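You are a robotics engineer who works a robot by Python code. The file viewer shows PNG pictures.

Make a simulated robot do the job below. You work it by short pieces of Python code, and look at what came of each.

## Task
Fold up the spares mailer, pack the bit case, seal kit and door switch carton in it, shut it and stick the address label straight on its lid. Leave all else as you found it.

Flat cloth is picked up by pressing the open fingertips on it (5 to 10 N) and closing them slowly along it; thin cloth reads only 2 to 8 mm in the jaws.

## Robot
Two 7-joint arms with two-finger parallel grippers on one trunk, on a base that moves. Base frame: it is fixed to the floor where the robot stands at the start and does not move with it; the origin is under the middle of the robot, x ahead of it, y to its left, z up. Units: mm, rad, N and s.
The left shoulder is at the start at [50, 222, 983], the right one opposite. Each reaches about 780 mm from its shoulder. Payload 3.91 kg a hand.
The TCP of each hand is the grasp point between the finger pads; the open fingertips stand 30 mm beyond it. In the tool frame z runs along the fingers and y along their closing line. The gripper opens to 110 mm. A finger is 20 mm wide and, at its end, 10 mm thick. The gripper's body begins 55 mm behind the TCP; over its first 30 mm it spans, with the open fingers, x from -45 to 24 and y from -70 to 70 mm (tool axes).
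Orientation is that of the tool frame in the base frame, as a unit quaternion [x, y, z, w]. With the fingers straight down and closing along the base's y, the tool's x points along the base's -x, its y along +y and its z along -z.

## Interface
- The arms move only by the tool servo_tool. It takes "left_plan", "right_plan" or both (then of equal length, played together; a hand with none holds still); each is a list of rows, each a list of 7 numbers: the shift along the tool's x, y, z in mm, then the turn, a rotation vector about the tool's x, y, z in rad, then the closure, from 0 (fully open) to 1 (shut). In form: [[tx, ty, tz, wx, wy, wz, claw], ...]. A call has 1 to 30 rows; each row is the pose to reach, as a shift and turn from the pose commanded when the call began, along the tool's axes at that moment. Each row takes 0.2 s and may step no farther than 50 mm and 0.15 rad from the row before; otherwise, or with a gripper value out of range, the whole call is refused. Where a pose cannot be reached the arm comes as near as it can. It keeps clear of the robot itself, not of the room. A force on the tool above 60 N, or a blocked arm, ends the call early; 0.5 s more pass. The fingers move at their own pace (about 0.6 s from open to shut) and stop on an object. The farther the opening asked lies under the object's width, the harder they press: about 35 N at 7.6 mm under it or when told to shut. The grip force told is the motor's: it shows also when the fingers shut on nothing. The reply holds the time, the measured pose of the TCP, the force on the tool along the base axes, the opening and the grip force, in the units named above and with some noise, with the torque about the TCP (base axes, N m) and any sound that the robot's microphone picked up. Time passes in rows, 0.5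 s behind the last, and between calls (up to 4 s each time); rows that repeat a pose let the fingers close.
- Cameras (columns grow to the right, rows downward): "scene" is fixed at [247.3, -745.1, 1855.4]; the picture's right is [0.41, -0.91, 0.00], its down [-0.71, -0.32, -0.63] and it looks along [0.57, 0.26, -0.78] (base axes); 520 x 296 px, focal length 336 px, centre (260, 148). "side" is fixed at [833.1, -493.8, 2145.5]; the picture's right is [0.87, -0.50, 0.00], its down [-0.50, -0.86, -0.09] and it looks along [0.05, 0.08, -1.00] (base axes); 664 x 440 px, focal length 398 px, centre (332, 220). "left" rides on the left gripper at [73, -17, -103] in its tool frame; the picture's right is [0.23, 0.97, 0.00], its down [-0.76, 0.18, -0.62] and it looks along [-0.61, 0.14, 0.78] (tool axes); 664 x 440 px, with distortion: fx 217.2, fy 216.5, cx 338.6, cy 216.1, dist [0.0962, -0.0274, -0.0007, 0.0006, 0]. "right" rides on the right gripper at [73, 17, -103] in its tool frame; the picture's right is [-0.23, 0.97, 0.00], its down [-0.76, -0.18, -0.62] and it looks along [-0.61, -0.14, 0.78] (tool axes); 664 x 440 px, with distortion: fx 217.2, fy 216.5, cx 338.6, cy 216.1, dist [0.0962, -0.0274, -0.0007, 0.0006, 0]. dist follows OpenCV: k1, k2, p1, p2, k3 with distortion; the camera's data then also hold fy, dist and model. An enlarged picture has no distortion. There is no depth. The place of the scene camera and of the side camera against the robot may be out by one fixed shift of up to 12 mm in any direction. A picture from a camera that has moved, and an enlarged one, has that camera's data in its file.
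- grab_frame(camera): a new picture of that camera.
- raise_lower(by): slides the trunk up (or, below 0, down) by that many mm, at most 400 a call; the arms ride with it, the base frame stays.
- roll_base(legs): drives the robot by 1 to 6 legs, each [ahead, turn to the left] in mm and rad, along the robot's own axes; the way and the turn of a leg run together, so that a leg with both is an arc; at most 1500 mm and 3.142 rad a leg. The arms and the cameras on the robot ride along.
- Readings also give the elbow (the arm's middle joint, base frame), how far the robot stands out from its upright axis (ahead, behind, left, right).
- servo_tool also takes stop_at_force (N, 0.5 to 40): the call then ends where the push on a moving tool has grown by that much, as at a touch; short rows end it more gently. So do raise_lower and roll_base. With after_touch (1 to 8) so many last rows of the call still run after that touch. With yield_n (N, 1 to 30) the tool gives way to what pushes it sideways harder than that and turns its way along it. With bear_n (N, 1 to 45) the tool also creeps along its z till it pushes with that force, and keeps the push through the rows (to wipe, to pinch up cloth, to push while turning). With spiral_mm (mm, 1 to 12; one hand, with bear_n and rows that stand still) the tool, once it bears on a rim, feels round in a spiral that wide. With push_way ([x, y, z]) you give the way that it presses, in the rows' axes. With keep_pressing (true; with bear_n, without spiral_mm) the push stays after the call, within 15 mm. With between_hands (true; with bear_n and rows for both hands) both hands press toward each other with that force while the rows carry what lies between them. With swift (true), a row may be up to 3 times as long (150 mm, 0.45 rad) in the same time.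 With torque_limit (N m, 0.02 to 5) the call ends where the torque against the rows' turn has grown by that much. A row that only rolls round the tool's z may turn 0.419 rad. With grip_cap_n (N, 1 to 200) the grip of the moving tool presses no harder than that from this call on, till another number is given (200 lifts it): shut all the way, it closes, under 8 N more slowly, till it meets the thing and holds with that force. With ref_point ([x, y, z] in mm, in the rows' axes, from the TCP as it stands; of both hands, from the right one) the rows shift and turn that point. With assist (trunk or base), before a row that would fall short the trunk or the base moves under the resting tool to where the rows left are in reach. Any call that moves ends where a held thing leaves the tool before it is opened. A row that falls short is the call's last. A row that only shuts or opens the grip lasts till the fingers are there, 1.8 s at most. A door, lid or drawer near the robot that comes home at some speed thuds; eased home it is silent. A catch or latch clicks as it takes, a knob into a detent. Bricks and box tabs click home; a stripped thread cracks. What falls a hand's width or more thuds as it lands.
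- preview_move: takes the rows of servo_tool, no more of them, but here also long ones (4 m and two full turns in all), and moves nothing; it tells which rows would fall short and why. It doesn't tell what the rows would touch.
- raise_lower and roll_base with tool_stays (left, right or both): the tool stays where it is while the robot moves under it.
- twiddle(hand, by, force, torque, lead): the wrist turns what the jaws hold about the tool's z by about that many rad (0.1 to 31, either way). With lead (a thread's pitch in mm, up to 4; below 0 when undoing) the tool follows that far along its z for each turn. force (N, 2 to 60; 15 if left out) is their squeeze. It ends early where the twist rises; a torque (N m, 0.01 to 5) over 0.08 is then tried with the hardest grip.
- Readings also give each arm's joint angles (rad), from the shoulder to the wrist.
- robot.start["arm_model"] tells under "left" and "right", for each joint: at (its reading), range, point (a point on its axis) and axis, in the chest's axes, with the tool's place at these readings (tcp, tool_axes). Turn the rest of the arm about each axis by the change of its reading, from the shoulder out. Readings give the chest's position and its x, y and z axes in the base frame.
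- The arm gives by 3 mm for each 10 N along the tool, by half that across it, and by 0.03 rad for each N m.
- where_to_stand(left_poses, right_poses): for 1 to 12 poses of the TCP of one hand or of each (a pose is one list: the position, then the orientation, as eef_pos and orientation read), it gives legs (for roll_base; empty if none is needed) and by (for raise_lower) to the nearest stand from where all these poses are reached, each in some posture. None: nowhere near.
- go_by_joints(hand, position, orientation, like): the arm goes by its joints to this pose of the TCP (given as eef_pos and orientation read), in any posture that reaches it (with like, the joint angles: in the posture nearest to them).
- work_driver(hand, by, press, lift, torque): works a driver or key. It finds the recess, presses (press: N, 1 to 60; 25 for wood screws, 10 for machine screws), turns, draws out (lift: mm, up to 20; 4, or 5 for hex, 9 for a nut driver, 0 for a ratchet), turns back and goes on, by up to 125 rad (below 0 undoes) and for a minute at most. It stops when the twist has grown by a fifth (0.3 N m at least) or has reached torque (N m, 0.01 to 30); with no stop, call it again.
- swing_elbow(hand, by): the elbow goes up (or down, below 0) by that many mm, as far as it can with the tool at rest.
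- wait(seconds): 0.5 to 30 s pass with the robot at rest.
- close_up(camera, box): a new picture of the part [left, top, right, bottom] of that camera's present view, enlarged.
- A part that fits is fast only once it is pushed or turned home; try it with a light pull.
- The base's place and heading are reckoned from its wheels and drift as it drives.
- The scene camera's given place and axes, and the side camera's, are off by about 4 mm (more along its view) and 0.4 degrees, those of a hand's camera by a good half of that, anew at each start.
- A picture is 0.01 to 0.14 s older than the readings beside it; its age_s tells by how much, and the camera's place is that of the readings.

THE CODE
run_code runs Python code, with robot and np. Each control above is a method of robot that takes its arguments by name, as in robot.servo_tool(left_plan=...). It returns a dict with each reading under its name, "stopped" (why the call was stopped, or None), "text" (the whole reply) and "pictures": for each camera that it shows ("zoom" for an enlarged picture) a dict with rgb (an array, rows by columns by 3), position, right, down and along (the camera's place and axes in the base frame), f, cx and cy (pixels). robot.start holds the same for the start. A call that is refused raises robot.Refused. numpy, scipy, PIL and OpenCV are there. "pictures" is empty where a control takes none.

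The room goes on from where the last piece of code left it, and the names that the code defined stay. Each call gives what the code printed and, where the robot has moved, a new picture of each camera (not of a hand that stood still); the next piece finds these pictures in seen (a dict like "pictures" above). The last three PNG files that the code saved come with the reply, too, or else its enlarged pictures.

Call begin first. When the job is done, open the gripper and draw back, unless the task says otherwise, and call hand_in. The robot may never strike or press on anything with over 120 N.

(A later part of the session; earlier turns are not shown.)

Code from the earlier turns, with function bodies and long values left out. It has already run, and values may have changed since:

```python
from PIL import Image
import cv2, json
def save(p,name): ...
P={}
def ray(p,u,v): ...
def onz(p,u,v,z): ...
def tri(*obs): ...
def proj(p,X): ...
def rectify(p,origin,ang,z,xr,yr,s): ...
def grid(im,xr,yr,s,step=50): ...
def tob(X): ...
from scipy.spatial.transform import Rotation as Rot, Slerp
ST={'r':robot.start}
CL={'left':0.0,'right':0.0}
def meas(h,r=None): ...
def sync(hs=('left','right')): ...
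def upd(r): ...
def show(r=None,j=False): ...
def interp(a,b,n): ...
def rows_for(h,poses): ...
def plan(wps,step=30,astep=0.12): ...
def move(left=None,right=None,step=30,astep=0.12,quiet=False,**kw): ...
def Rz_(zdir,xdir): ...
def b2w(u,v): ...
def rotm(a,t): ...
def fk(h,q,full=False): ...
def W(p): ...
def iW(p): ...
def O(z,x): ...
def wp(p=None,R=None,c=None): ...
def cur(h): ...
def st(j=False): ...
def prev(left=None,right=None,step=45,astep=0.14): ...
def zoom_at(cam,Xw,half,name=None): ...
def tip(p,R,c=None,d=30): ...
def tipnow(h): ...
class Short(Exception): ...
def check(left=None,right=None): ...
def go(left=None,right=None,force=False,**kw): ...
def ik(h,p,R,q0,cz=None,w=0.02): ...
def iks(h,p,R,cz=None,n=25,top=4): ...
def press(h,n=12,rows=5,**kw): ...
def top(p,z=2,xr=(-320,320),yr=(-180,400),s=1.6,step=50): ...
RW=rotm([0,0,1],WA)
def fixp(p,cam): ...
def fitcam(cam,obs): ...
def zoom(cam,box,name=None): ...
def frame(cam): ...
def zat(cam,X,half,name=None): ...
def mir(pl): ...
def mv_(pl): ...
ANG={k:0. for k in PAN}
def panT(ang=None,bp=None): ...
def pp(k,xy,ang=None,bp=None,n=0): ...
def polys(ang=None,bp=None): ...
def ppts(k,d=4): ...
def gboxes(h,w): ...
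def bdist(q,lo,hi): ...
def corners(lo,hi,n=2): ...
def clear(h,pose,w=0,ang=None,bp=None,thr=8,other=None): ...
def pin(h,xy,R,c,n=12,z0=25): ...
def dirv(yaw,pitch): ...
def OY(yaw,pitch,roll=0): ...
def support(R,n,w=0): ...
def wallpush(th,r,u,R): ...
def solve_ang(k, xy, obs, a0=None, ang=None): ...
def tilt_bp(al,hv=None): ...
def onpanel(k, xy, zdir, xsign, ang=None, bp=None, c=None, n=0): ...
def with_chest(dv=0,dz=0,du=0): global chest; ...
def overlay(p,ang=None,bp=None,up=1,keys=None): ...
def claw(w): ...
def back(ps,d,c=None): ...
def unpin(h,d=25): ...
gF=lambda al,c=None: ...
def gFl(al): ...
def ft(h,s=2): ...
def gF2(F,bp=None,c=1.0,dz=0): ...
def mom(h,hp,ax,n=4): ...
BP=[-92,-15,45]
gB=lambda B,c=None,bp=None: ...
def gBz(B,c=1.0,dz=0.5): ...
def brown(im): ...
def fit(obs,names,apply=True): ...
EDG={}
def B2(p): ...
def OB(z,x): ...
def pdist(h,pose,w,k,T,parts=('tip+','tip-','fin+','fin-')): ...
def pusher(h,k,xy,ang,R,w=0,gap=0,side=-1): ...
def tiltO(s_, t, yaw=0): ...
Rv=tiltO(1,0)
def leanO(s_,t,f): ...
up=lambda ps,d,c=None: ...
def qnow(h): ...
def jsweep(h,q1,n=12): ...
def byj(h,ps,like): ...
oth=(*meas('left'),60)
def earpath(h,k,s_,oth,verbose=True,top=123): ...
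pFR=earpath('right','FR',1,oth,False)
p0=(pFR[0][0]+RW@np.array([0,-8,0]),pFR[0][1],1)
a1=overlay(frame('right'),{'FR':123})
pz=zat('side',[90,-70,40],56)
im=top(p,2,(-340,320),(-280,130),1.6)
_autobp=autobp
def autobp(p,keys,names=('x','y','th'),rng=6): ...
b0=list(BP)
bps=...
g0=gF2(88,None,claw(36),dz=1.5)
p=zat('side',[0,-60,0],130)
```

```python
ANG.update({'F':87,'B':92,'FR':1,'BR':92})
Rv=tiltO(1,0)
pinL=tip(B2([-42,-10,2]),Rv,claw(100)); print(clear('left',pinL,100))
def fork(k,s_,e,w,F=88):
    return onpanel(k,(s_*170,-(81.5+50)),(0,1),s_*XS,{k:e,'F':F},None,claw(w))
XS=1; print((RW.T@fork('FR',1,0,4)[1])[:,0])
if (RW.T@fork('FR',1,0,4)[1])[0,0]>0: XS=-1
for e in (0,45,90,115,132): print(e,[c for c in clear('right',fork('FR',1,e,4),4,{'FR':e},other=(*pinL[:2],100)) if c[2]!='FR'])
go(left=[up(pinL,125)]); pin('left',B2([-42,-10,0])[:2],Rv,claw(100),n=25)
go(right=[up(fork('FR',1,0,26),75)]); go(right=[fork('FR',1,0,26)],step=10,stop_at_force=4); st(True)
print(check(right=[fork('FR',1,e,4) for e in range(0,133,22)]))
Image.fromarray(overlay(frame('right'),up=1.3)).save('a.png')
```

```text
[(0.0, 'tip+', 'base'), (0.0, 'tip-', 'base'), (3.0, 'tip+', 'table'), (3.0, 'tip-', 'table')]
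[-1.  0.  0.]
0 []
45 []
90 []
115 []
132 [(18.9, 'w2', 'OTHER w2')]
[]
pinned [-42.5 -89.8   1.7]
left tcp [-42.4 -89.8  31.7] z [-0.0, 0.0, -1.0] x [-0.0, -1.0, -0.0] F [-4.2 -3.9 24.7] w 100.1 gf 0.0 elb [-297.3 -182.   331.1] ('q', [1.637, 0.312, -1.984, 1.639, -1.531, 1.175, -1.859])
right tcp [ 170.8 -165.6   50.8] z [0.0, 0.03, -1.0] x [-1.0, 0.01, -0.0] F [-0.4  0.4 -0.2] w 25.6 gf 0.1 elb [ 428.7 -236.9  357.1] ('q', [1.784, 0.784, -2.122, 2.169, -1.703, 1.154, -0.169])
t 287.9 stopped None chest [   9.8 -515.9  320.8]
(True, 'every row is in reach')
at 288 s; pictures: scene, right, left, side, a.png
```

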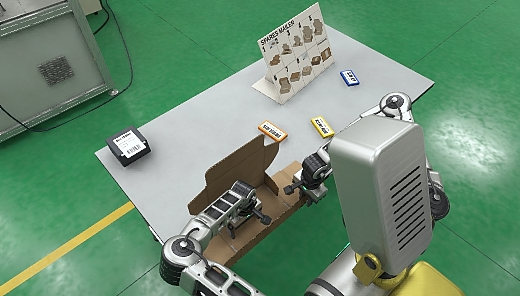

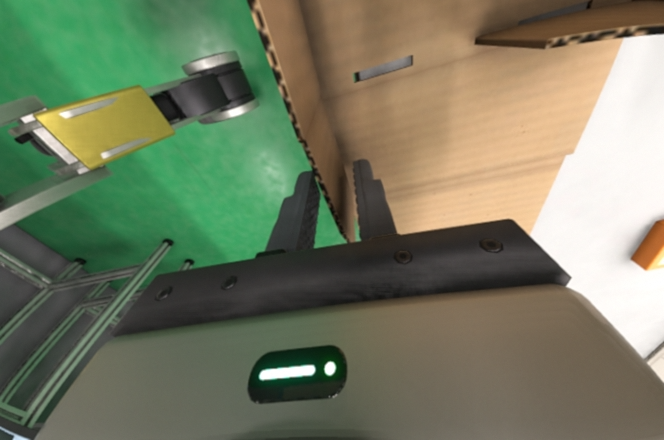

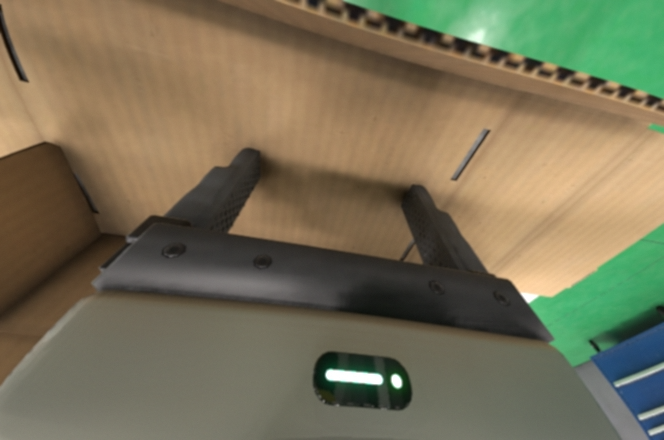

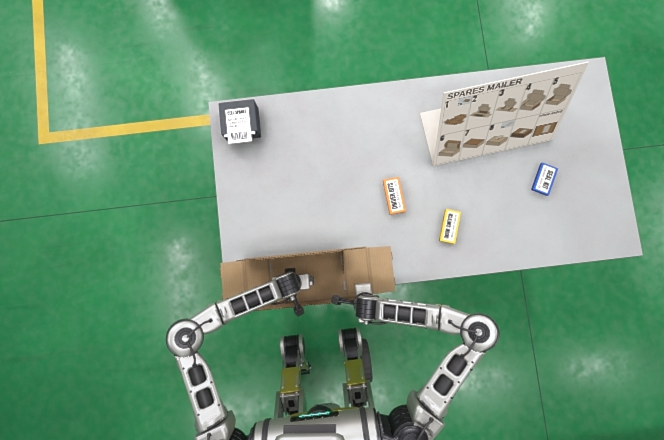

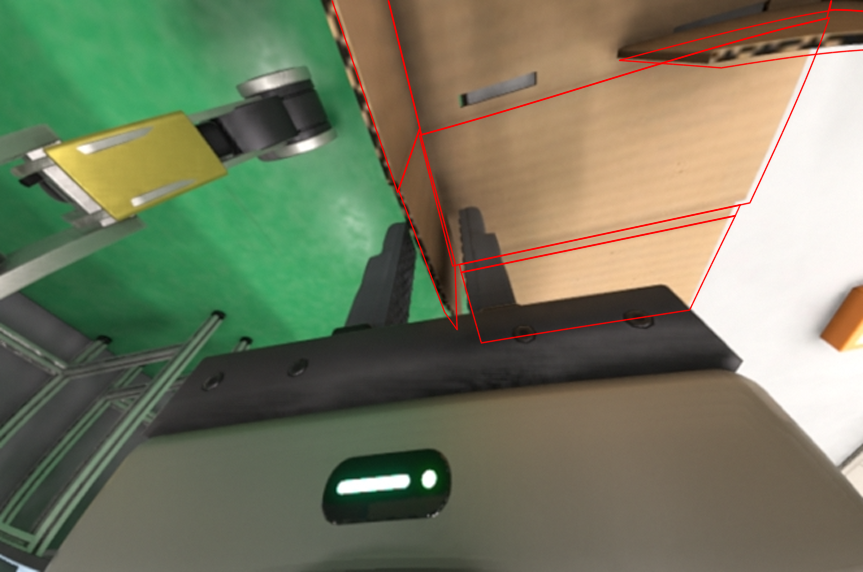

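```python
go(right=[fork('FR',1,0,3.5)]*3); st()
r=go(right=[fork('FR',1,e,3.5,87) for e in range(5,61,5)],step=6,astep=0.09,stop_at_force=7); st(); print(ST['r']['right_wrist_torque'])
Image.fromarray(overlay(frame('right'),{'FR':57},up=1.3)).save('a.png')
```

```text
left tcp [-42.4 -89.7  31.7] z [-0.0, 0.0, -1.0] x [-0.0, -1.0, -0.0] F [-4.3 -4.7 24.8] w 100.1 gf 0.6 elb [-297.3 -182.   331.1] 
right tcp [ 170.7 -165.3   51.7] z [0.0, 0.03, -1.0] x [-1.0, 0.01, -0.0] F [ 0.4  1.2 -0.8] w 3.6 gf 0.5 elb [ 422.6 -237.2  357.5] 
t 288.9 stopped None chest [   9.8 -515.9  320.7]
left tcp [-42.4 -89.7  31.7] z [-0.0, 0.0, -1.0] x [-0.0, -1.0, -0.0] F [-5.1 -3.5 24.4] w 100.1 gf 0.2 elb [-289.9 -183.7  329.1] 
right tcp [ 148.  -127.    52.1] z [0.0, 0.05, -1.0] x [-0.5, -0.86, -0.05] F [-0.3 -1.   0.2] w 4.1 gf 2.2 elb [ 397.8 -217.3  361.7] 
t 291.8 stopped None chest [  10.2 -517.1  321.3]
[-0.06, -0.01, -0.05]
at 292 s; pictures: scene, right, side, a.png
```

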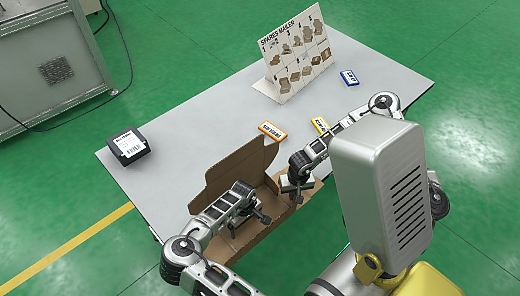

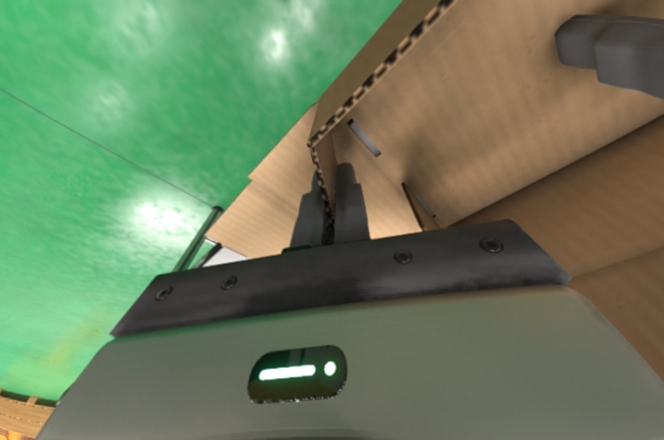

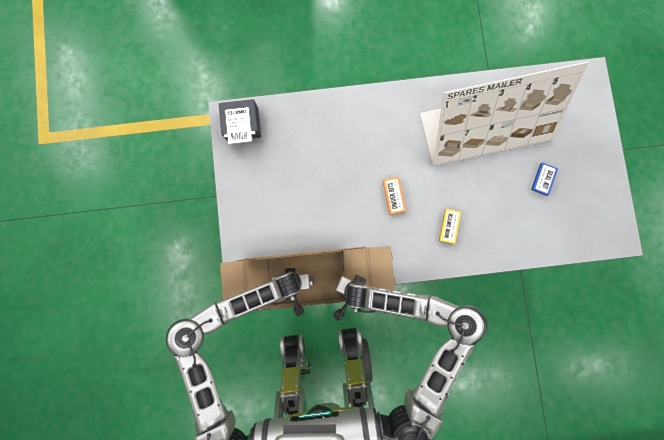

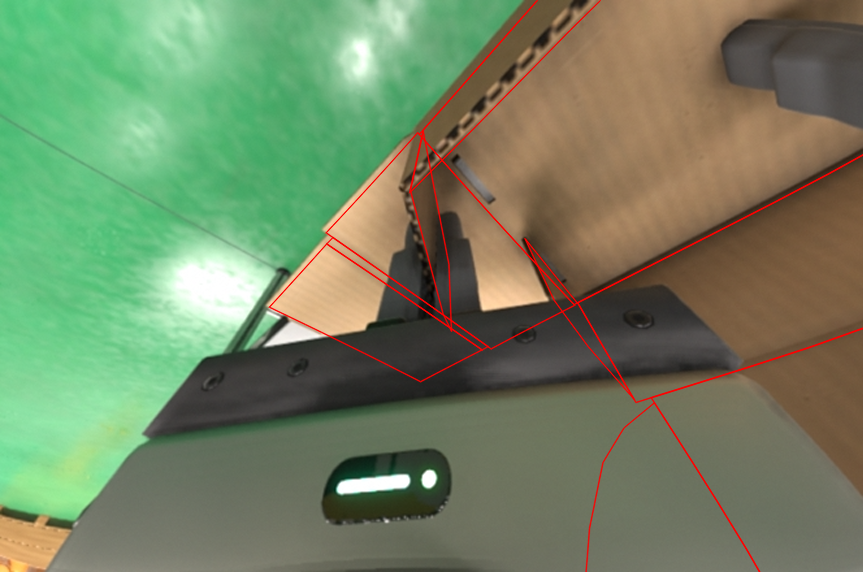

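```python
r=go(right=[fork('FR',1,e,3.5,89) for e in list(range(65,136,5))+[137]],step=6,astep=0.09,stop_at_force=7); st(); print(ST['r']['right_wrist_torque'])
a1=overlay(frame('right'),{'FR':133})
if not r['stopped']:
    go(right=[fork('FR',1,e,3.5,90) for e in range(130,94,-7)],step=8,astep=0.12,stop_at_force=7)
    go(right=[fork('FR',1,93,22,90)]*3); go(right=[up(fork('FR',1,93,22,90),80)],step=15); go(right=[tip([270,-190,140],leanO(1,0,0),1)])
    ANG['FR']=91
    Image.fromarray(overlay(zat('side',[90,-70,40],56),up=1.3)).save('a.png')
Image.fromarray(a1).save('b.png')
```

```text
left tcp [-42.3 -89.7  31.7] z [-0.0, 0.0, -1.0] x [-0.0, -1.0, -0.0] F [-3.6 -3.6 24.9] w 100.1 gf 0.1 elb [-292.3 -182.4  328.7] 
right tcp [  90.2 -132.5   50.4] z [0.0, 0.02, -1.0] x [0.73, -0.69, -0.01] F [-0.2  2.2  0.3] w 3.6 gf 1.0 elb [ 348.6 -188.8  356.6] 
t 295.8 stopped None chest [   9.5 -516.8  318.2]
[0.04, -0.03, 0.0]
at 303 s; pictures: scene, right, side, a.png, b.png
```

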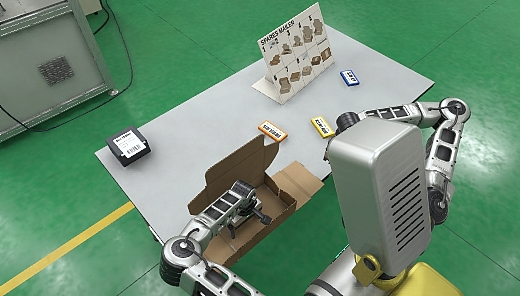

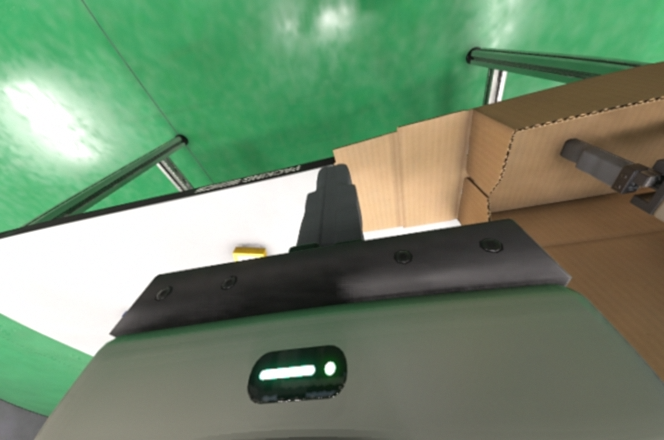

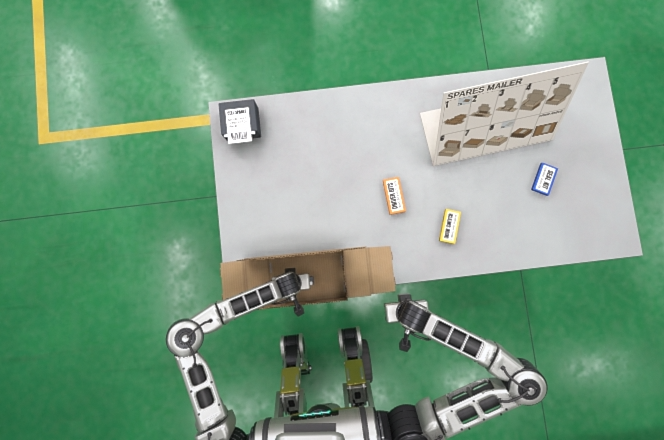

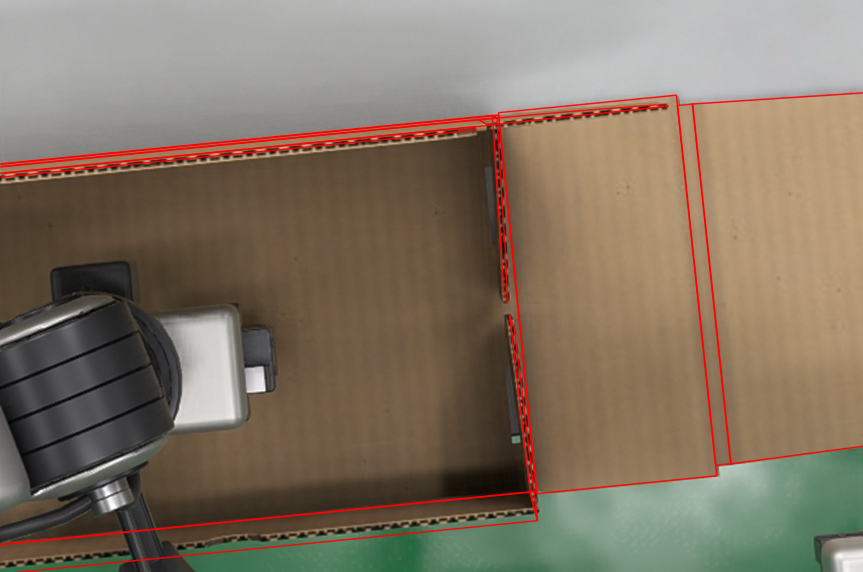

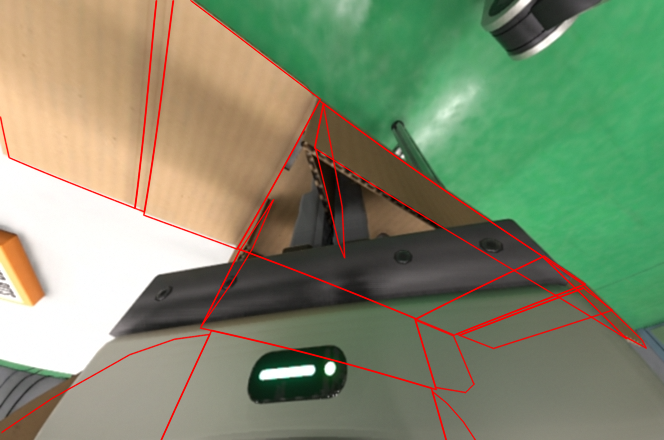

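```python
ANG.update({'F':89.5,'FR':92})
oth=(*meas('left'),100)
Rp=OY(115,25)
def lidpush(B,l=0,R=Rp,xy=(95,265)): return pusher('right','lid',xy,{'B':B,'lid':l},R,side=+1)
pre=lidpush(104); print(clear('right',pre,0,other=oth), clear('right',lidpush(80,-3),0,{'B':80,'lid':-3},other=oth))
go(right=[tip([200,-130,190],OY(160,50),1)]); go(right=[pre]); st(True)
go(right=[lidpush(92),lidpush(81,-3)],step=5,stop_at_force=4); st()
go(right=[pre],step=10)
go(right=[tip([260,-170,170],OY(130,20),1)])
Image.fromarray(overlay(zat('side',[90,-70,40],56),{'B':88},up=1.3)).save('a.png')
```

```text
[] [(0.0, 'tip+', 'lid'), (2.8, 'tip-', 'lid')]
left tcp [-42.2 -89.6  31.7] z [0.0, 0.0, -1.0] x [-0.0, -1.0, -0.0] F [-5.1 -4.9 26.2] w 100.1 gf 0.7 elb [-292.5 -181.9  334.5] ('q', [1.663, 0.307, -2.002, 1.644, -1.508, 1.162, -1.859])
right tcp [107.9 -77.2 189.8] z [-0.38, 0.82, -0.43] x [-0.18, 0.39, 0.9] F [-0.2 -0.4 -0.6] w 0.0 gf 24.3 elb [ 464.7 -278.1  283.3] ('q', [1.403, 0.984, -1.604, 2.442, -2.855, 1.082, 1.372])
t 309.5 stopped None chest [   8.9 -516.8  315.1]
left tcp [-41.9 -88.5  31.7] z [0.0, 0.0, -1.0] x [-0.0, -1.0, -0.0] F [-3.2 -3.  25.4] w 100.1 gf 0.1 elb [-292.1 -183.6  330.2] 
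right tcp [109.    5.5 192.1] z [-0.38, 0.82, -0.43] x [-0.18, 0.39, 0.9] F [ 0.3 -0.3 -0.1] w 0.0 gf 23.7 elb [ 446.6 -258.   291.4] 
t 313.6 stopped None chest [  10.  -516.2  322.9]
PREVIEW: right hand would fall short: row 1 (row 1: joint 4, 5 at its end (1 is at the shoulder); short by 169.0 mm and 0.227 rad; another posture of the arm reaches the last pose; with assist the robot looks for a place from which the rows are in reach)
Traceback (most recent call last):
  File "code56", line 10, in <module>
    go(right=[tip([260,-170,170],OY(130,20),1)])
    ~~^^^^^^^^^^^^^^^^^^^^^^^^^^^^^^^^^^^^^^^^^^
  File "code16", line 13, in go
    if not force: raise Short(t)
                  ^^^^^^^^^^^^^^
Short: right hand would fall short: row 1 (row 1: joint 4, 5 at its end (1 is at the shoulder); short by 169.0 mm and 0.227 rad; another posture of the arm reaches the last pose; with assist the robot looks for a place from which the rows are in reach)
at 317 s; pictures: scene, right, side
```

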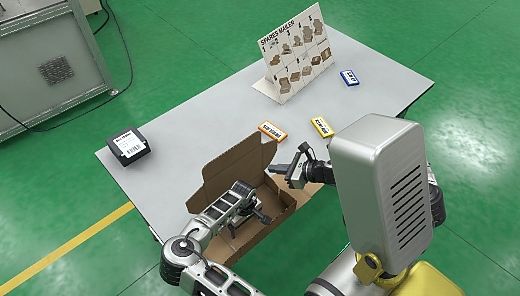

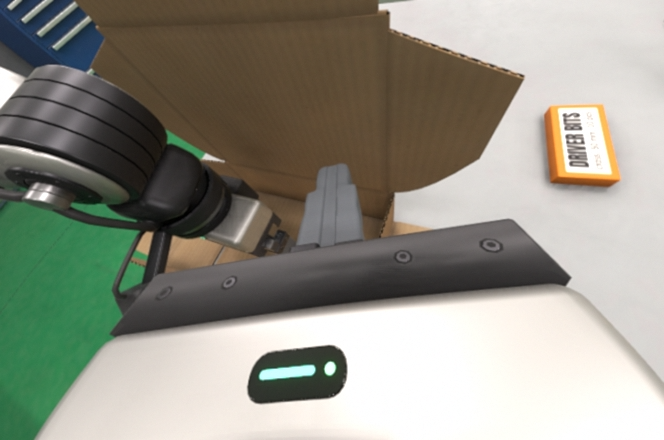

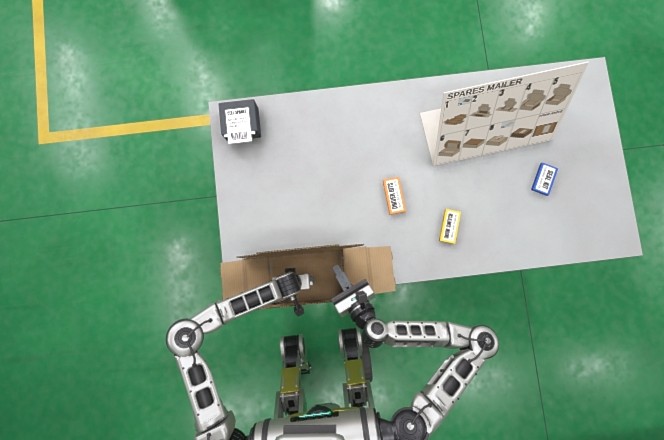

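```python
go(right=[tip([200,-130,190],OY(160,50),1)]); st(True)
Image.fromarray(overlay(zat('side',[90,-70,40],56),{'B':88},up=1.3)).save('a.png')
for yaw in (115,125,140):
    R0=OY(yaw,0)
    print(yaw,check(right=[tip([280,-170,120],OY(170,30),1),tip([240,-200,20],OY(150,5),1),tip([215,-195,-22],R0,1),tip([188,-152,-22],R0,1),tip([170,-150,40],R0,1),tip([140,-150,60],R0,1)]))
```

```text
left tcp [-41.9 -88.5  31.7] z [0.0, 0.0, -1.0] x [-0.0, -1.0, -0.0] F [-2.3 -2.6 25.1] w 100.1 gf 0.6 elb [-291.6 -179.9  328.3] ('q', [1.625, 0.314, -1.976, 1.637, -1.545, 1.18, -1.857])
right tcp [ 219.6 -135.3  214.1] z [-0.6, 0.22, -0.77] x [-0.72, 0.26, 0.64] F [-0.3  0.1  0.3] w 0.0 gf 23.1 elb [ 520.1 -389.2  315.3] ('q', [1.319, 1.41, -1.166, 2.185, -1.208, 1.094, -0.482])
t 318.6 stopped None chest [   9.3 -516.6  322.3]
115 (False, "right hand would fall short: row 3 (row 3: the arm would meet the robot's body; short by 6.0 mm and 0.07 rad; another posture of the arm reaches the last pose; with assist the robot looks for a place from which the rows are in reach)")
125 (True, 'every row is in reach')
140 (True, 'every row is in reach')
at 319 s; pictures: scene, right, side, a.png
```

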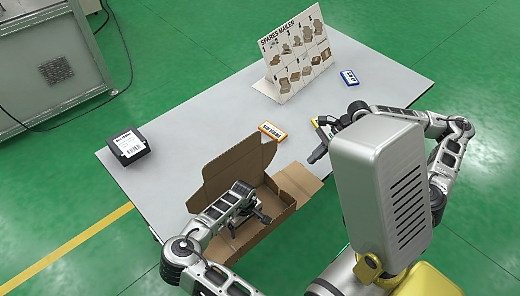

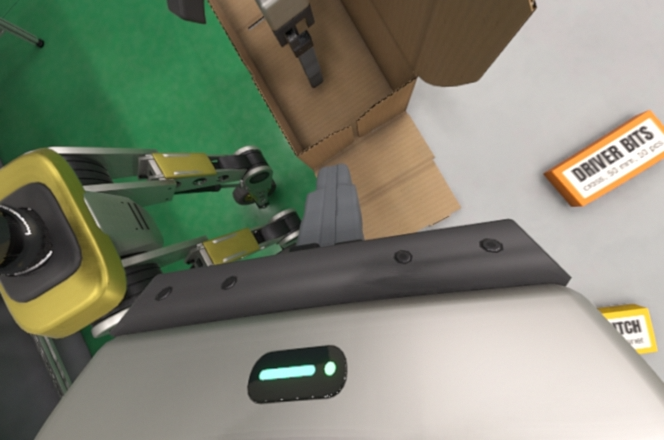

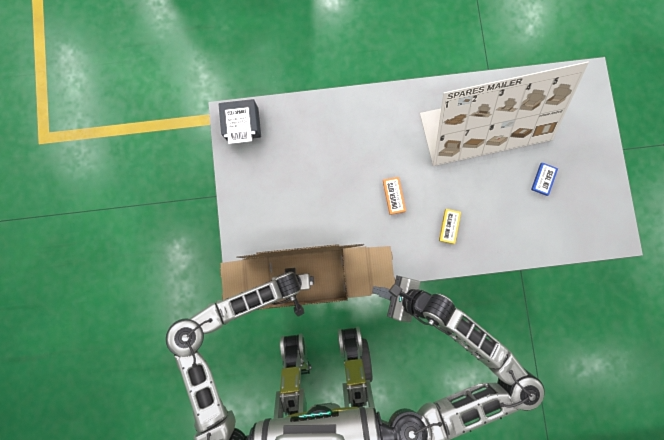

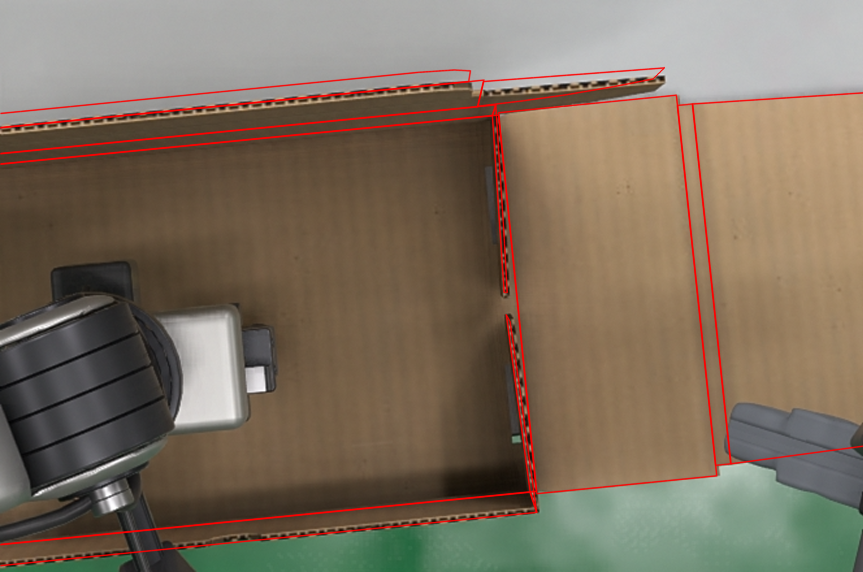

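```python
ANG['B']=89
R0=OY(125,0)
def sidelift(h,s_,k,oth):
    out=[]
    for th in (10,20,30,45,60,75,88):
        R=OY(90+35*s_,np.interp(th,[20,88],[0,15]))
        ps=pusher(h,k,(s_*(126.5+np.interp(th,[0,60],[64,60])),np.interp(th,[10,45],[-72,-66])),{k:th},R); out.append(ps)
        print(th,iW(ps[0]+ps[1][:,2]*30),[c for c in clear(h,ps,0,{k:th},other=oth) if not (c[2]==k and c[1][:3] in('tip','fin'))])
    return out
pS=sidelift('right',1,'SR',oth)
wps=[tip([280,-170,120],OY(170,30),1),tip([240,-205,30],OY(140,5),1),tip([220,-198,-22],R0,1)]
print([c for q in plan({'right':wps})['right'] for c in clear('right',q,0)])
go(right=wps); go(right=[tip([190,-151,-22],R0,1)],step=10,stop_at_force=4); st(True)
r=go(right=[tip([190,-151,-8],R0,1)]+pS[:4],step=5,stop_at_force=10); st()
Image.fromarray(overlay(zat('side',[130,-70,40],70),{'SR':45},up=1.3)).save('a.png')
```

```text
10 [ 190.2 -154.2   -0.2] [(3.2, 'tip+', 'MR'), (4.7, 'tip+', 'IR'), (6.8, 'tip-', 'MR')]
20 [ 189.  -152.4    9.9] [(6.3, 'tip+', 'MR'), (7.2, 'tip-', 'MR')]
30 [ 186.  -150.7   20.3] [(7.7, 'tip+', 'MR'), (7.7, 'tip-', 'MR')]
45 [ 178.  -148.1   34.7] []
60 [ 166.4 -148.    46.5] []
75 [ 153.4 -148.    55.4] []
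88 [ 138.5 -147.9   60.3] [(5.0, 'tip-', 'FR'), (6.9, 'tip-', 'MR')]
[]
left tcp [-41.8 -88.4  31.7] z [0.0, 0.0, -1.0] x [-0.0, -1.0, -0.0] F [-2.3 -3.2 25.1] w 100.1 gf 0.4 elb [-292.1 -182.   333.5] ('q', [1.628, 0.312, -1.983, 1.637, -1.541, 1.173, -1.855])
right tcp [ 207.5 -176.5  -21.8] z [-0.57, 0.82, -0.0] x [-0.0, 0.0, 1.0] F [ 0.7 -0.5  0. ] w 0.0 gf 23.8 elb [ 226.4 -594.2   59.2] ('q', [-0.525, -0.047, 0.333, 1.88, -1.299, 0.942, -1.817])
t 326.5 stopped None chest [   9.6 -516.5  323.3]
left tcp [-41.5 -88.1  31.7] z [0.0, 0.0, -1.0] x [0.0, -1.0, -0.0] F [-2.9 -1.6 24.1] w 100.1 gf 0.0 elb [-290.  -180.8  331.4] 
right tcp [ 197.9 -172.4   37.2] z [-0.57, 0.82, -0.1] x [-0.06, 0.08, 0.99] F [ 1.9 -1.7 -1.8] w 0.0 gf 23.8 elb [ 254.4 -609.3   65.1] 
t 329.9 stopped None chest [   9.7 -516.4  323.3]
at 330 s; pictures: scene, right, side, a.png
```

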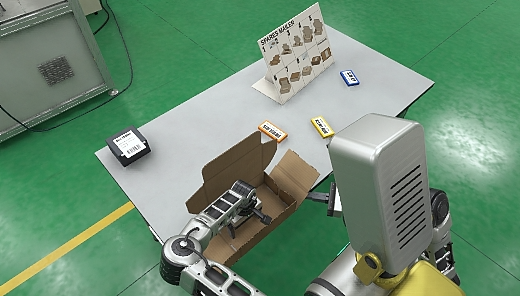

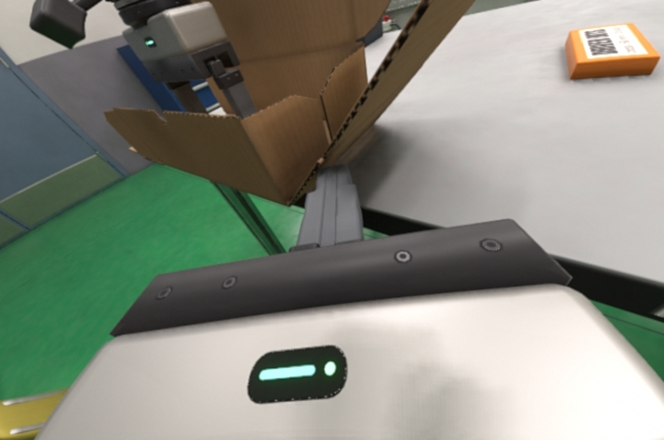

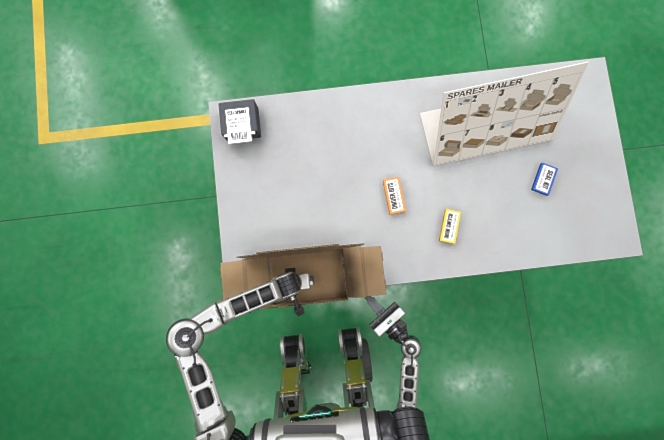

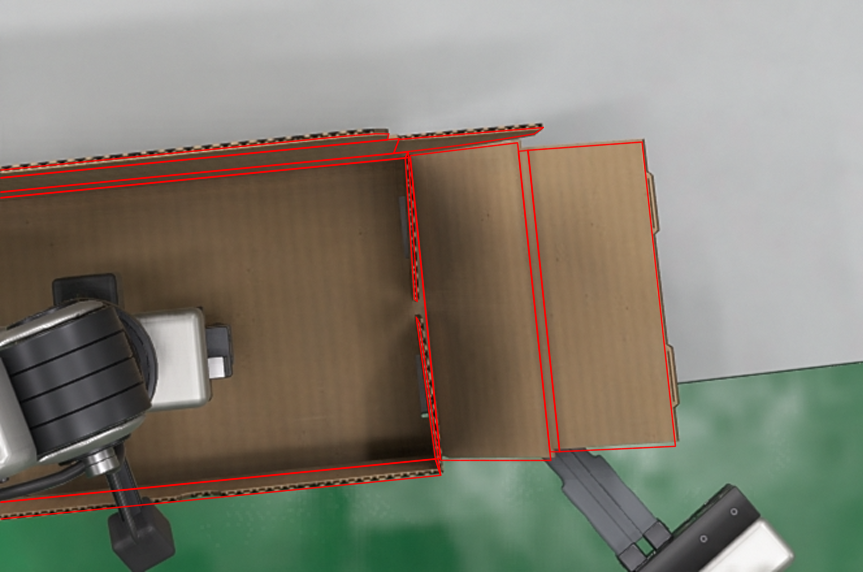

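```python
last=pusher('right','SR',(186.5,-66),{'SR':92},OY(125,15))
r=go(right=pS[4:]+[last],step=5,stop_at_force=7); st(True)
a1=overlay(zat('side',[130,-70,40],56),{'SR':90})
go(right=pS[::-1][:3]+[tip([195,-152,30],OY(125,6),1),tip([230,-200,35],OY(130,6),1)],step=10)
a2=overlay(zat('side',[130,-70,40],56),{'SR':47})
Image.fromarray(np.hstack([a1,a2])).save('a.png')
Image.fromarray(overlay(frame('right'),{'SR':47},up=1.3)).save('b.png')
```

```text
left tcp [-41.5 -88.1  31.7] z [0.0, 0.0, -1.0] x [0.0, -1.0, -0.0] F [-3.1 -1.3 25.1] w 100.1 gf 0.3 elb [-292.9 -179.1  334.6] ('q', [1.628, 0.312, -1.983, 1.635, -1.541, 1.173, -1.854])
right tcp [ 152.6 -172.4   68.3] z [-0.55, 0.79, -0.26] x [-0.15, 0.22, 0.96] F [ 3.5 -1.6 -1.8] w 0.0 gf 23.6 elb [ 235.7 -601.8   60.8] ('q', [-0.562, -0.007, 0.131, 2.398, -2.143, 0.866, -0.934])
t 333.0 stopped None chest [  10.  -516.4  323.3]
at 336 s; pictures: scene, right, side, a.png, b.png
```

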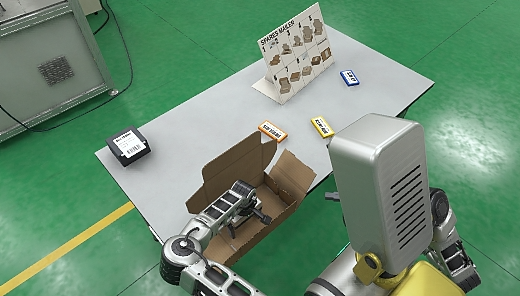

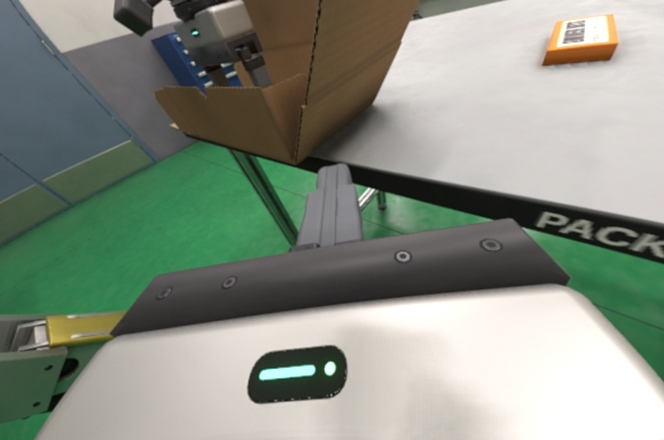

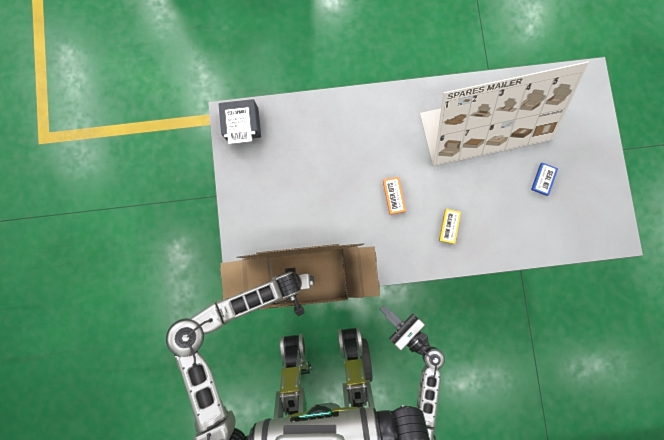

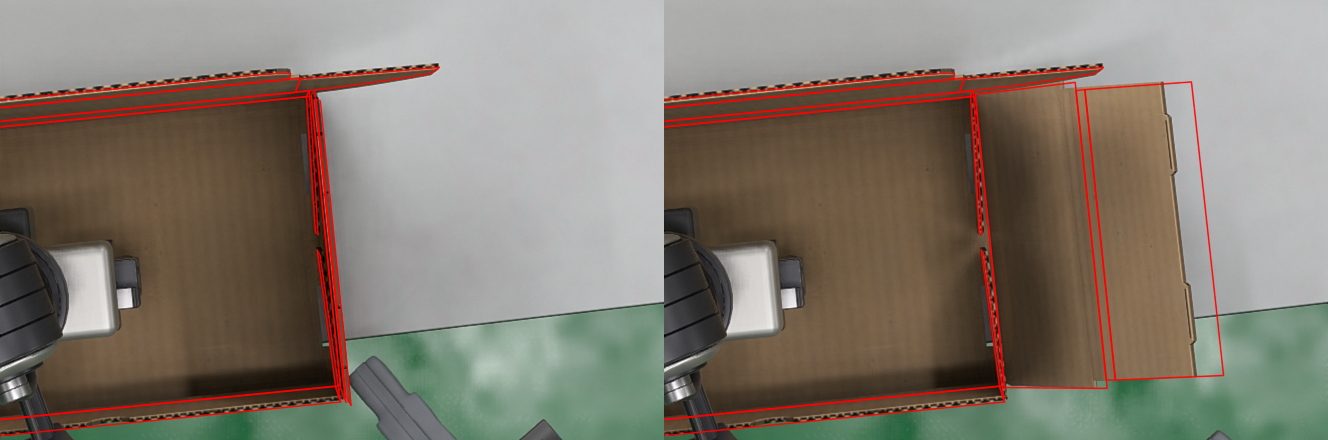

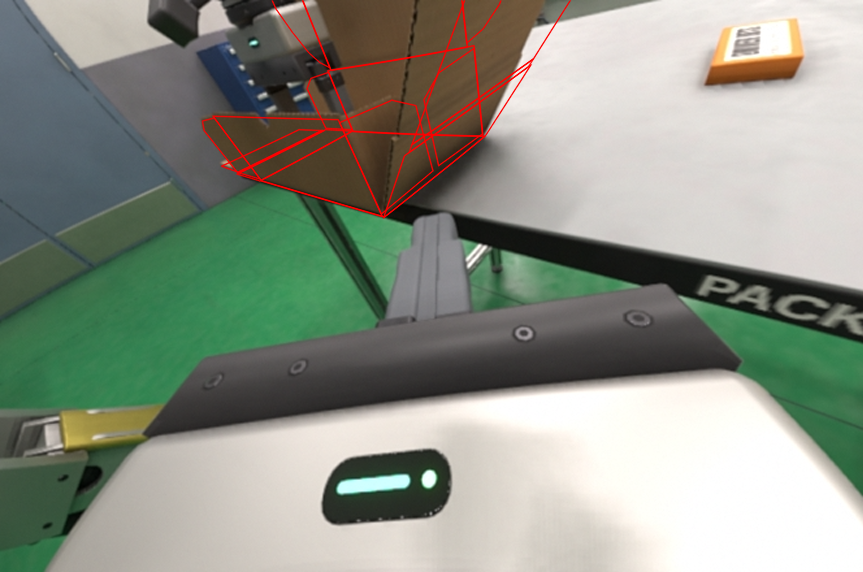

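```python
ANG['SR']=54
def rollpose(h,s_,th,ph,t,w=None,gap=None,rho=56,v=0):
    n_='R' if s_>0 else 'L'; ang={'S'+n_:th,'M'+n_:ph/2,'I'+n_:ph/2}; T=panT(ang); Rr,tt=T['I'+n_]
    R=leanO(s_,t,0); Rl=RW.T@R; n=-Rr[:,2]; c=Rr@np.array([s_*(211.3+rho),v,0])+tt
    yin=Rl[:,1]*(1 if s_>0 else -1)
    sup=max(((yin*a)@(-n)) for a in (-5,5))
    Pt=c+n*(1.3+sup)
    if w is None:
        eu=rotm([0,0,1],np.radians(BP[2]))@np.array([s_,0,0]); sP=(Pt-np.array([BP[0],BP[1],0]))@eu
        w=(127.8+gap-sP)/(-yin@eu)-5
    return tip(Pt-yin*(w/2+5),R,claw(w)),w,ang
def rollplan(h,s_,oth,th0=54,verbose=True):
    seq=[(th0-8,0,62,0,None),(th0,0,62,0,None),(65,5,55,0,None),(78,13,45,12,None),(90,24,35,32,None),(90,40,27,52,None),(90,55,22,66,None),(90,70,18,72,None),(90,85,15,None,14),(90,98,12,None,9),(90,110,9,None,5),(90,122,6,None,2.5),(90,135,3,None,1.2),(90,148,0,None,0.8),(90,160,0,None,0.5),(90,170,0,None,0.3),(90,178,0,None,0)]
    out=[];n_='R' if s_>0 else 'L'
    for th,ph,t,w,g in seq:
        ps,w,ang=rollpose(h,s_,th,ph,t,w,g); out.append((ps,ang))
        if verbose: print(th,ph,'w %.1f'%w,iW(ps[0]),[c for c in clear(h,ps,w,ang if th>=th0 else None,thr=5,other=oth) if not(c[2] in('FR','BR','FL','BL') and c[0]>0)])
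    return out
oth=(*meas('left'),100)
RP=rollplan('right',1,oth)
wps=[tip([300,-200,70],OY(160,20),1),tip([300,-140,110],OY(180,28),1)]
w2=[tip([290,-100,110],OY(180,28,45),1),back(RP[0][0],25),RP[0][0]]
print((RW.T@w2[0][1])[:,0])
print([c for q in plan({'right':wps+w2})['right'] for c in clear('right',q,0)])
print(check(right=wps+w2+[q[0] for q in RP[1:]]))
```

```text
46 0 w 0.0 [257.1 -82.5 107.4] []
54 0 w 0.0 [242.3 -82.4 120.9] [(0.7, 'tip+', 'IR')]
65 5 w 0.0 [213.3 -82.3 141.6] [(0.4, 'tip+', 'IR')]
78 13 w 12.0 [175.7 -82.1 153.3] [(0.1, 'tip+', 'IR')]
90 24 w 32.0 [139.9 -81.9 150.6] [(0.0, 'tip+', 'IR')]
90 40 w 52.0 [131.5 -81.9 142.7] [(0.1, 'tip+', 'IR')]
90 55 w 66.0 [125.  -81.8 132.4] [(0.2, 'tip+', 'IR')]
90 70 w 72.0 [118.4 -81.8 120.7] [(0.0, 'tip+', 'IR')]
90 85 w 73.0 [113.9 -81.8 109. ] [(0.5, 'tip+', 'IR')]
90 98 w 67.7 [109.5 -81.7  99.7] [(0.8, 'tip+', 'IR')]
90 110 w 61.4 [106.7 -81.7  91.1] [(1.0, 'tip+', 'IR')]
90 122 w 54.7 [105.8 -81.7  82.6] [(0.9, 'tip+', 'IR'), (2.7, 'tip-', 'SR')]
90 135 w 46.8 [106.8 -81.7  73.8] [(0.6, 'tip+', 'IR'), (1.2, 'tip-', 'SR'), (2.8, 'fin-', 'SR'), (3.1, 'fin-', 'MR')]
90 148 w 37.8 [109.3 -81.7  66.2] [(0.2, 'tip+', 'IR'), (0.8, 'fin-', 'MR'), (0.8, 'fin-', 'SR'), (0.8, 'tip-', 'SR')]
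90 160 w 28.1 [113.8 -81.8  59.5] [(0.0, 'tip+', 'IR'), (0.5, 'fin-', 'MR'), (0.5, 'fin-', 'SR'), (0.5, 'tip-', 'SR')]
90 170 w 19.0 [118.2 -81.8  55.4] [(0.2, 'tip+', 'IR'), (0.3, 'fin-', 'MR'), (0.3, 'fin-', 'SR'), (0.3, 'tip-', 'SR')]
90 178 w 11.1 [121.8 -81.8  53.3] [(-0.0, 'fin-', 'MR'), (-0.0, 'fin-', 'SR'), (-0.0, 'tip-', 'SR'), (0.1, 'tip+', 'IR'), (1.1, 'fin+', 'IR'), (1.9, 'fin+', 'MR')]
[-0.3  0.7  0.6]
[]
(True, 'every row is in reach')
at 336 s; pictures: scene, side
```

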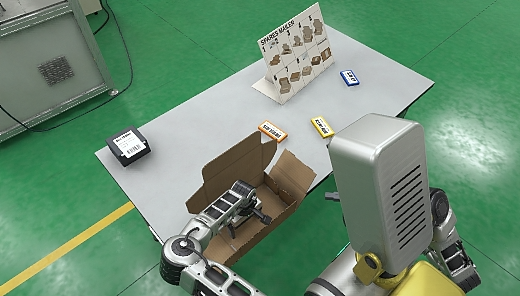

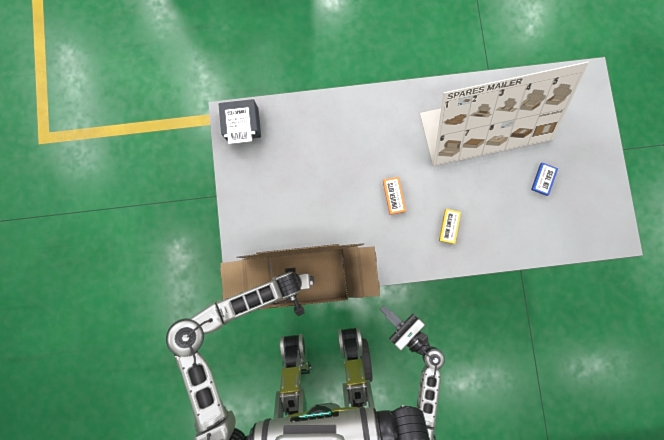

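```python
def fine(seq,s_,w0,step=5):
    # seq: list of poses; keep the inner fingertip on the path, change the opening in steps of over 3 mm
    def inner(ps):
        w=(1-ps[2])*110; yin=ps[1][:,1]*(1 if s_>0 else -1); return ps[0]+ps[1][:,2]*30+yin*(w/2+5),w
    out=[];wq=w0
    for a_,b_ in zip(seq[:-1],seq[1:]):
        (Pa_,wa),(Pb_,wb)=inner(a_),inner(b_); n=max(1,int(np.ceil(np.linalg.norm(Pb_-Pa_)/step)))
        rv=Rot.from_matrix(a_[1].T@b_[1]).as_rotvec()
        for k in range(1,n+1):
            R=a_[1]@Rot.from_rotvec(rv*k/n).as_matrix(); w=wa+(wb-wa)*k/n
            if abs(w-wq)>=3.3: wq=w
            yin=R[:,1]*(1 if s_>0 else -1); out.append((Pa_+(Pb_-Pa_)*k/n-R[:,2]*30-yin*(wq/2+5),R,claw(wq)))
    return out
def runroll(h,s_,RP,i0,i1,sf=12):
    seq=fine([q[0] for q in RP[i0:i1+1]],s_,(1-CL[h])*110)
    r=move(**{h:seq},step=12,astep=0.1,stop_at_force=sf); st()
    a1=overlay(zat('side',[s_*110,-70,40],56),RP[i1][1]); a2=overlay(frame(h),RP[i1][1]); o='left' if h=='right' else 'right'
    a3=overlay(frame(o),RP[i1][1]); a4=cv2.resize(overlay(zat('scene',[s_*110,-80,60],55),RP[i1][1]),(664,378))
    Image.fromarray(np.vstack([np.hstack([a1,a2])])).save('a.png'); return r
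w2=[tip([290,-100,110],OY(180,28,-45),1),back(RP[0][0],25),RP[0][0]]
print([c for q in plan({'right':wps+w2})['right'] for c in clear('right',q,0)])
go(right=wps+w2); st(True)
print(check(right=[q[0] for q in RP[1:]]))
r=runroll('right',1,RP,0,6)
```

```text
[]
left tcp [-41.6 -88.   32.1] z [0.0, 0.0, -1.0] x [0.0, -1.0, -0.0] F [-2.6 -0.6 24.4] w 100.1 gf 0.0 elb [-292.6 -181.8  332.2] ('q', [1.627, 0.311, -1.983, 1.635, -1.541, 1.173, -1.854])
right tcp [259.8 -83.5 107.4] z [-0.88, 0.01, -0.47] x [-0.01, -1.0, 0.0] F [ 0.2  0.4 -0.1] w 0.0 gf 24.4 elb [ 421.4 -360.9  116.8] ('q', [0.353, 0.709, -0.03, 1.559, -1.339, 1.689, -2.831])
t 341.8 stopped None chest [   9.6 -516.5  323.5]
(True, 'every row is in reach')
left tcp [-41.6 -88.   32.1] z [0.0, 0.0, -1.0] x [0.0, -1.0, -0.0] F [-1.8 -0.7 23.8] w 100.1 gf 0.5 elb [-292.6 -181.8  332.2] 
right tcp [127.2 -81.9 132.8] z [-0.38, 0.0, -0.93] x [-0.01, -1.0, 0.0] F [-0.6  0.9  2.7] w 66.6 gf 0.8 elb [ 391.3 -256.9  176. ] 
t 350.1 stopped None chest [   9.6 -516.5  323.5]
at 350 s; pictures: scene, right, side, a.png
```

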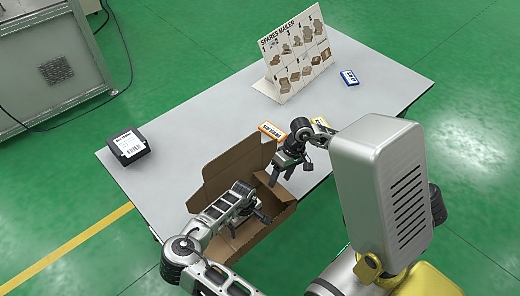

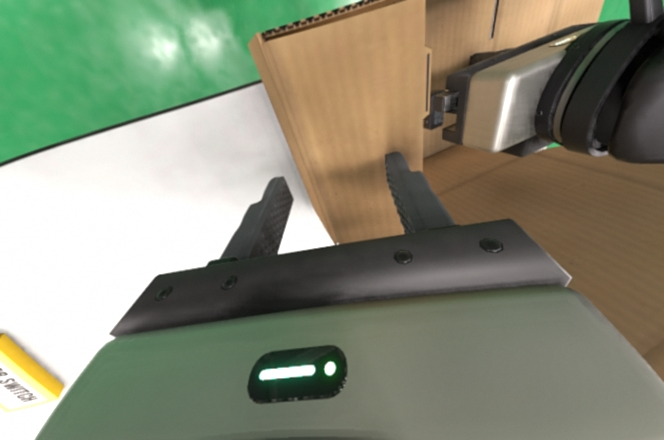

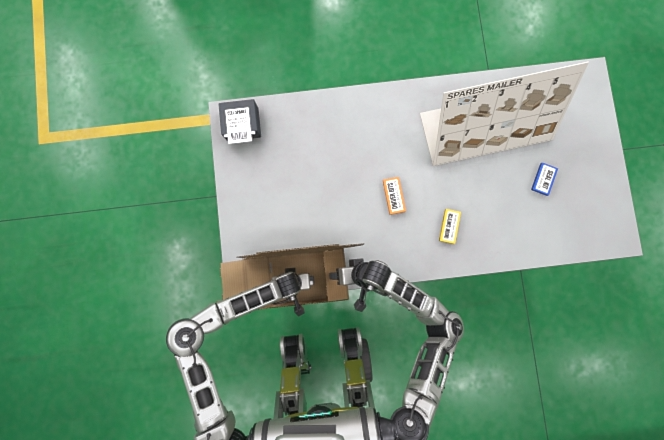

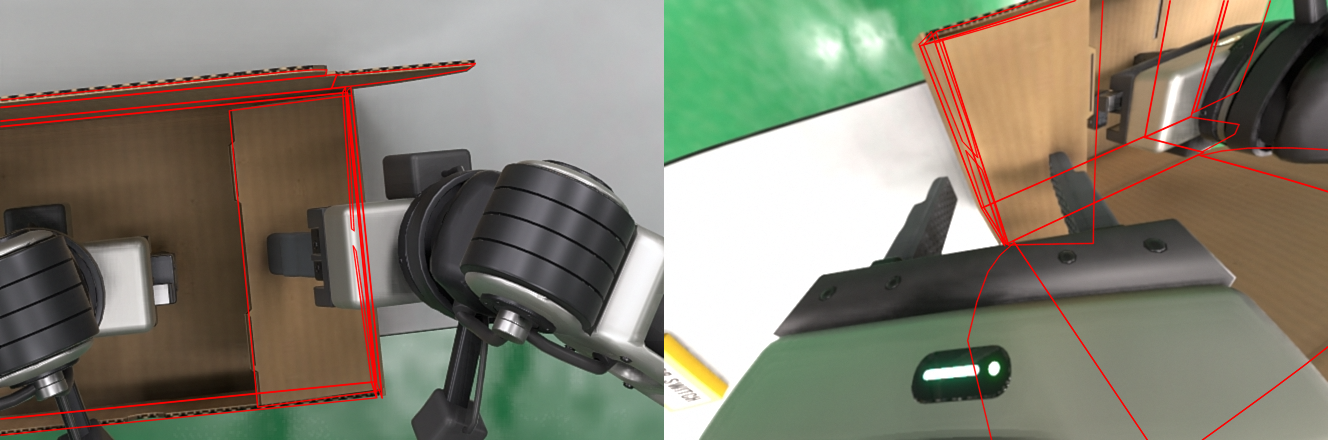

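```python
r=runroll('right',1,RP,6,11)
```

```text
left tcp [-41.6 -88.   32.1] z [0.0, 0.0, -1.0] x [0.0, -1.0, -0.0] F [-2.2 -2.2 24.8] w 100.1 gf 0.5 elb [-292.6 -181.8  332.2] 
right tcp [108.4 -80.7  82.1] z [-0.11, -0.0, -0.99] x [-0.01, -1.0, 0.0] F [-0.9  1.5  2.3] w 56.9 gf 0.3 elb [ 364.8 -224.8  195. ] 
t 353.8 stopped None chest [   9.6 -516.4  323.6]
at 354 s; pictures: scene, right, side, a.png
```

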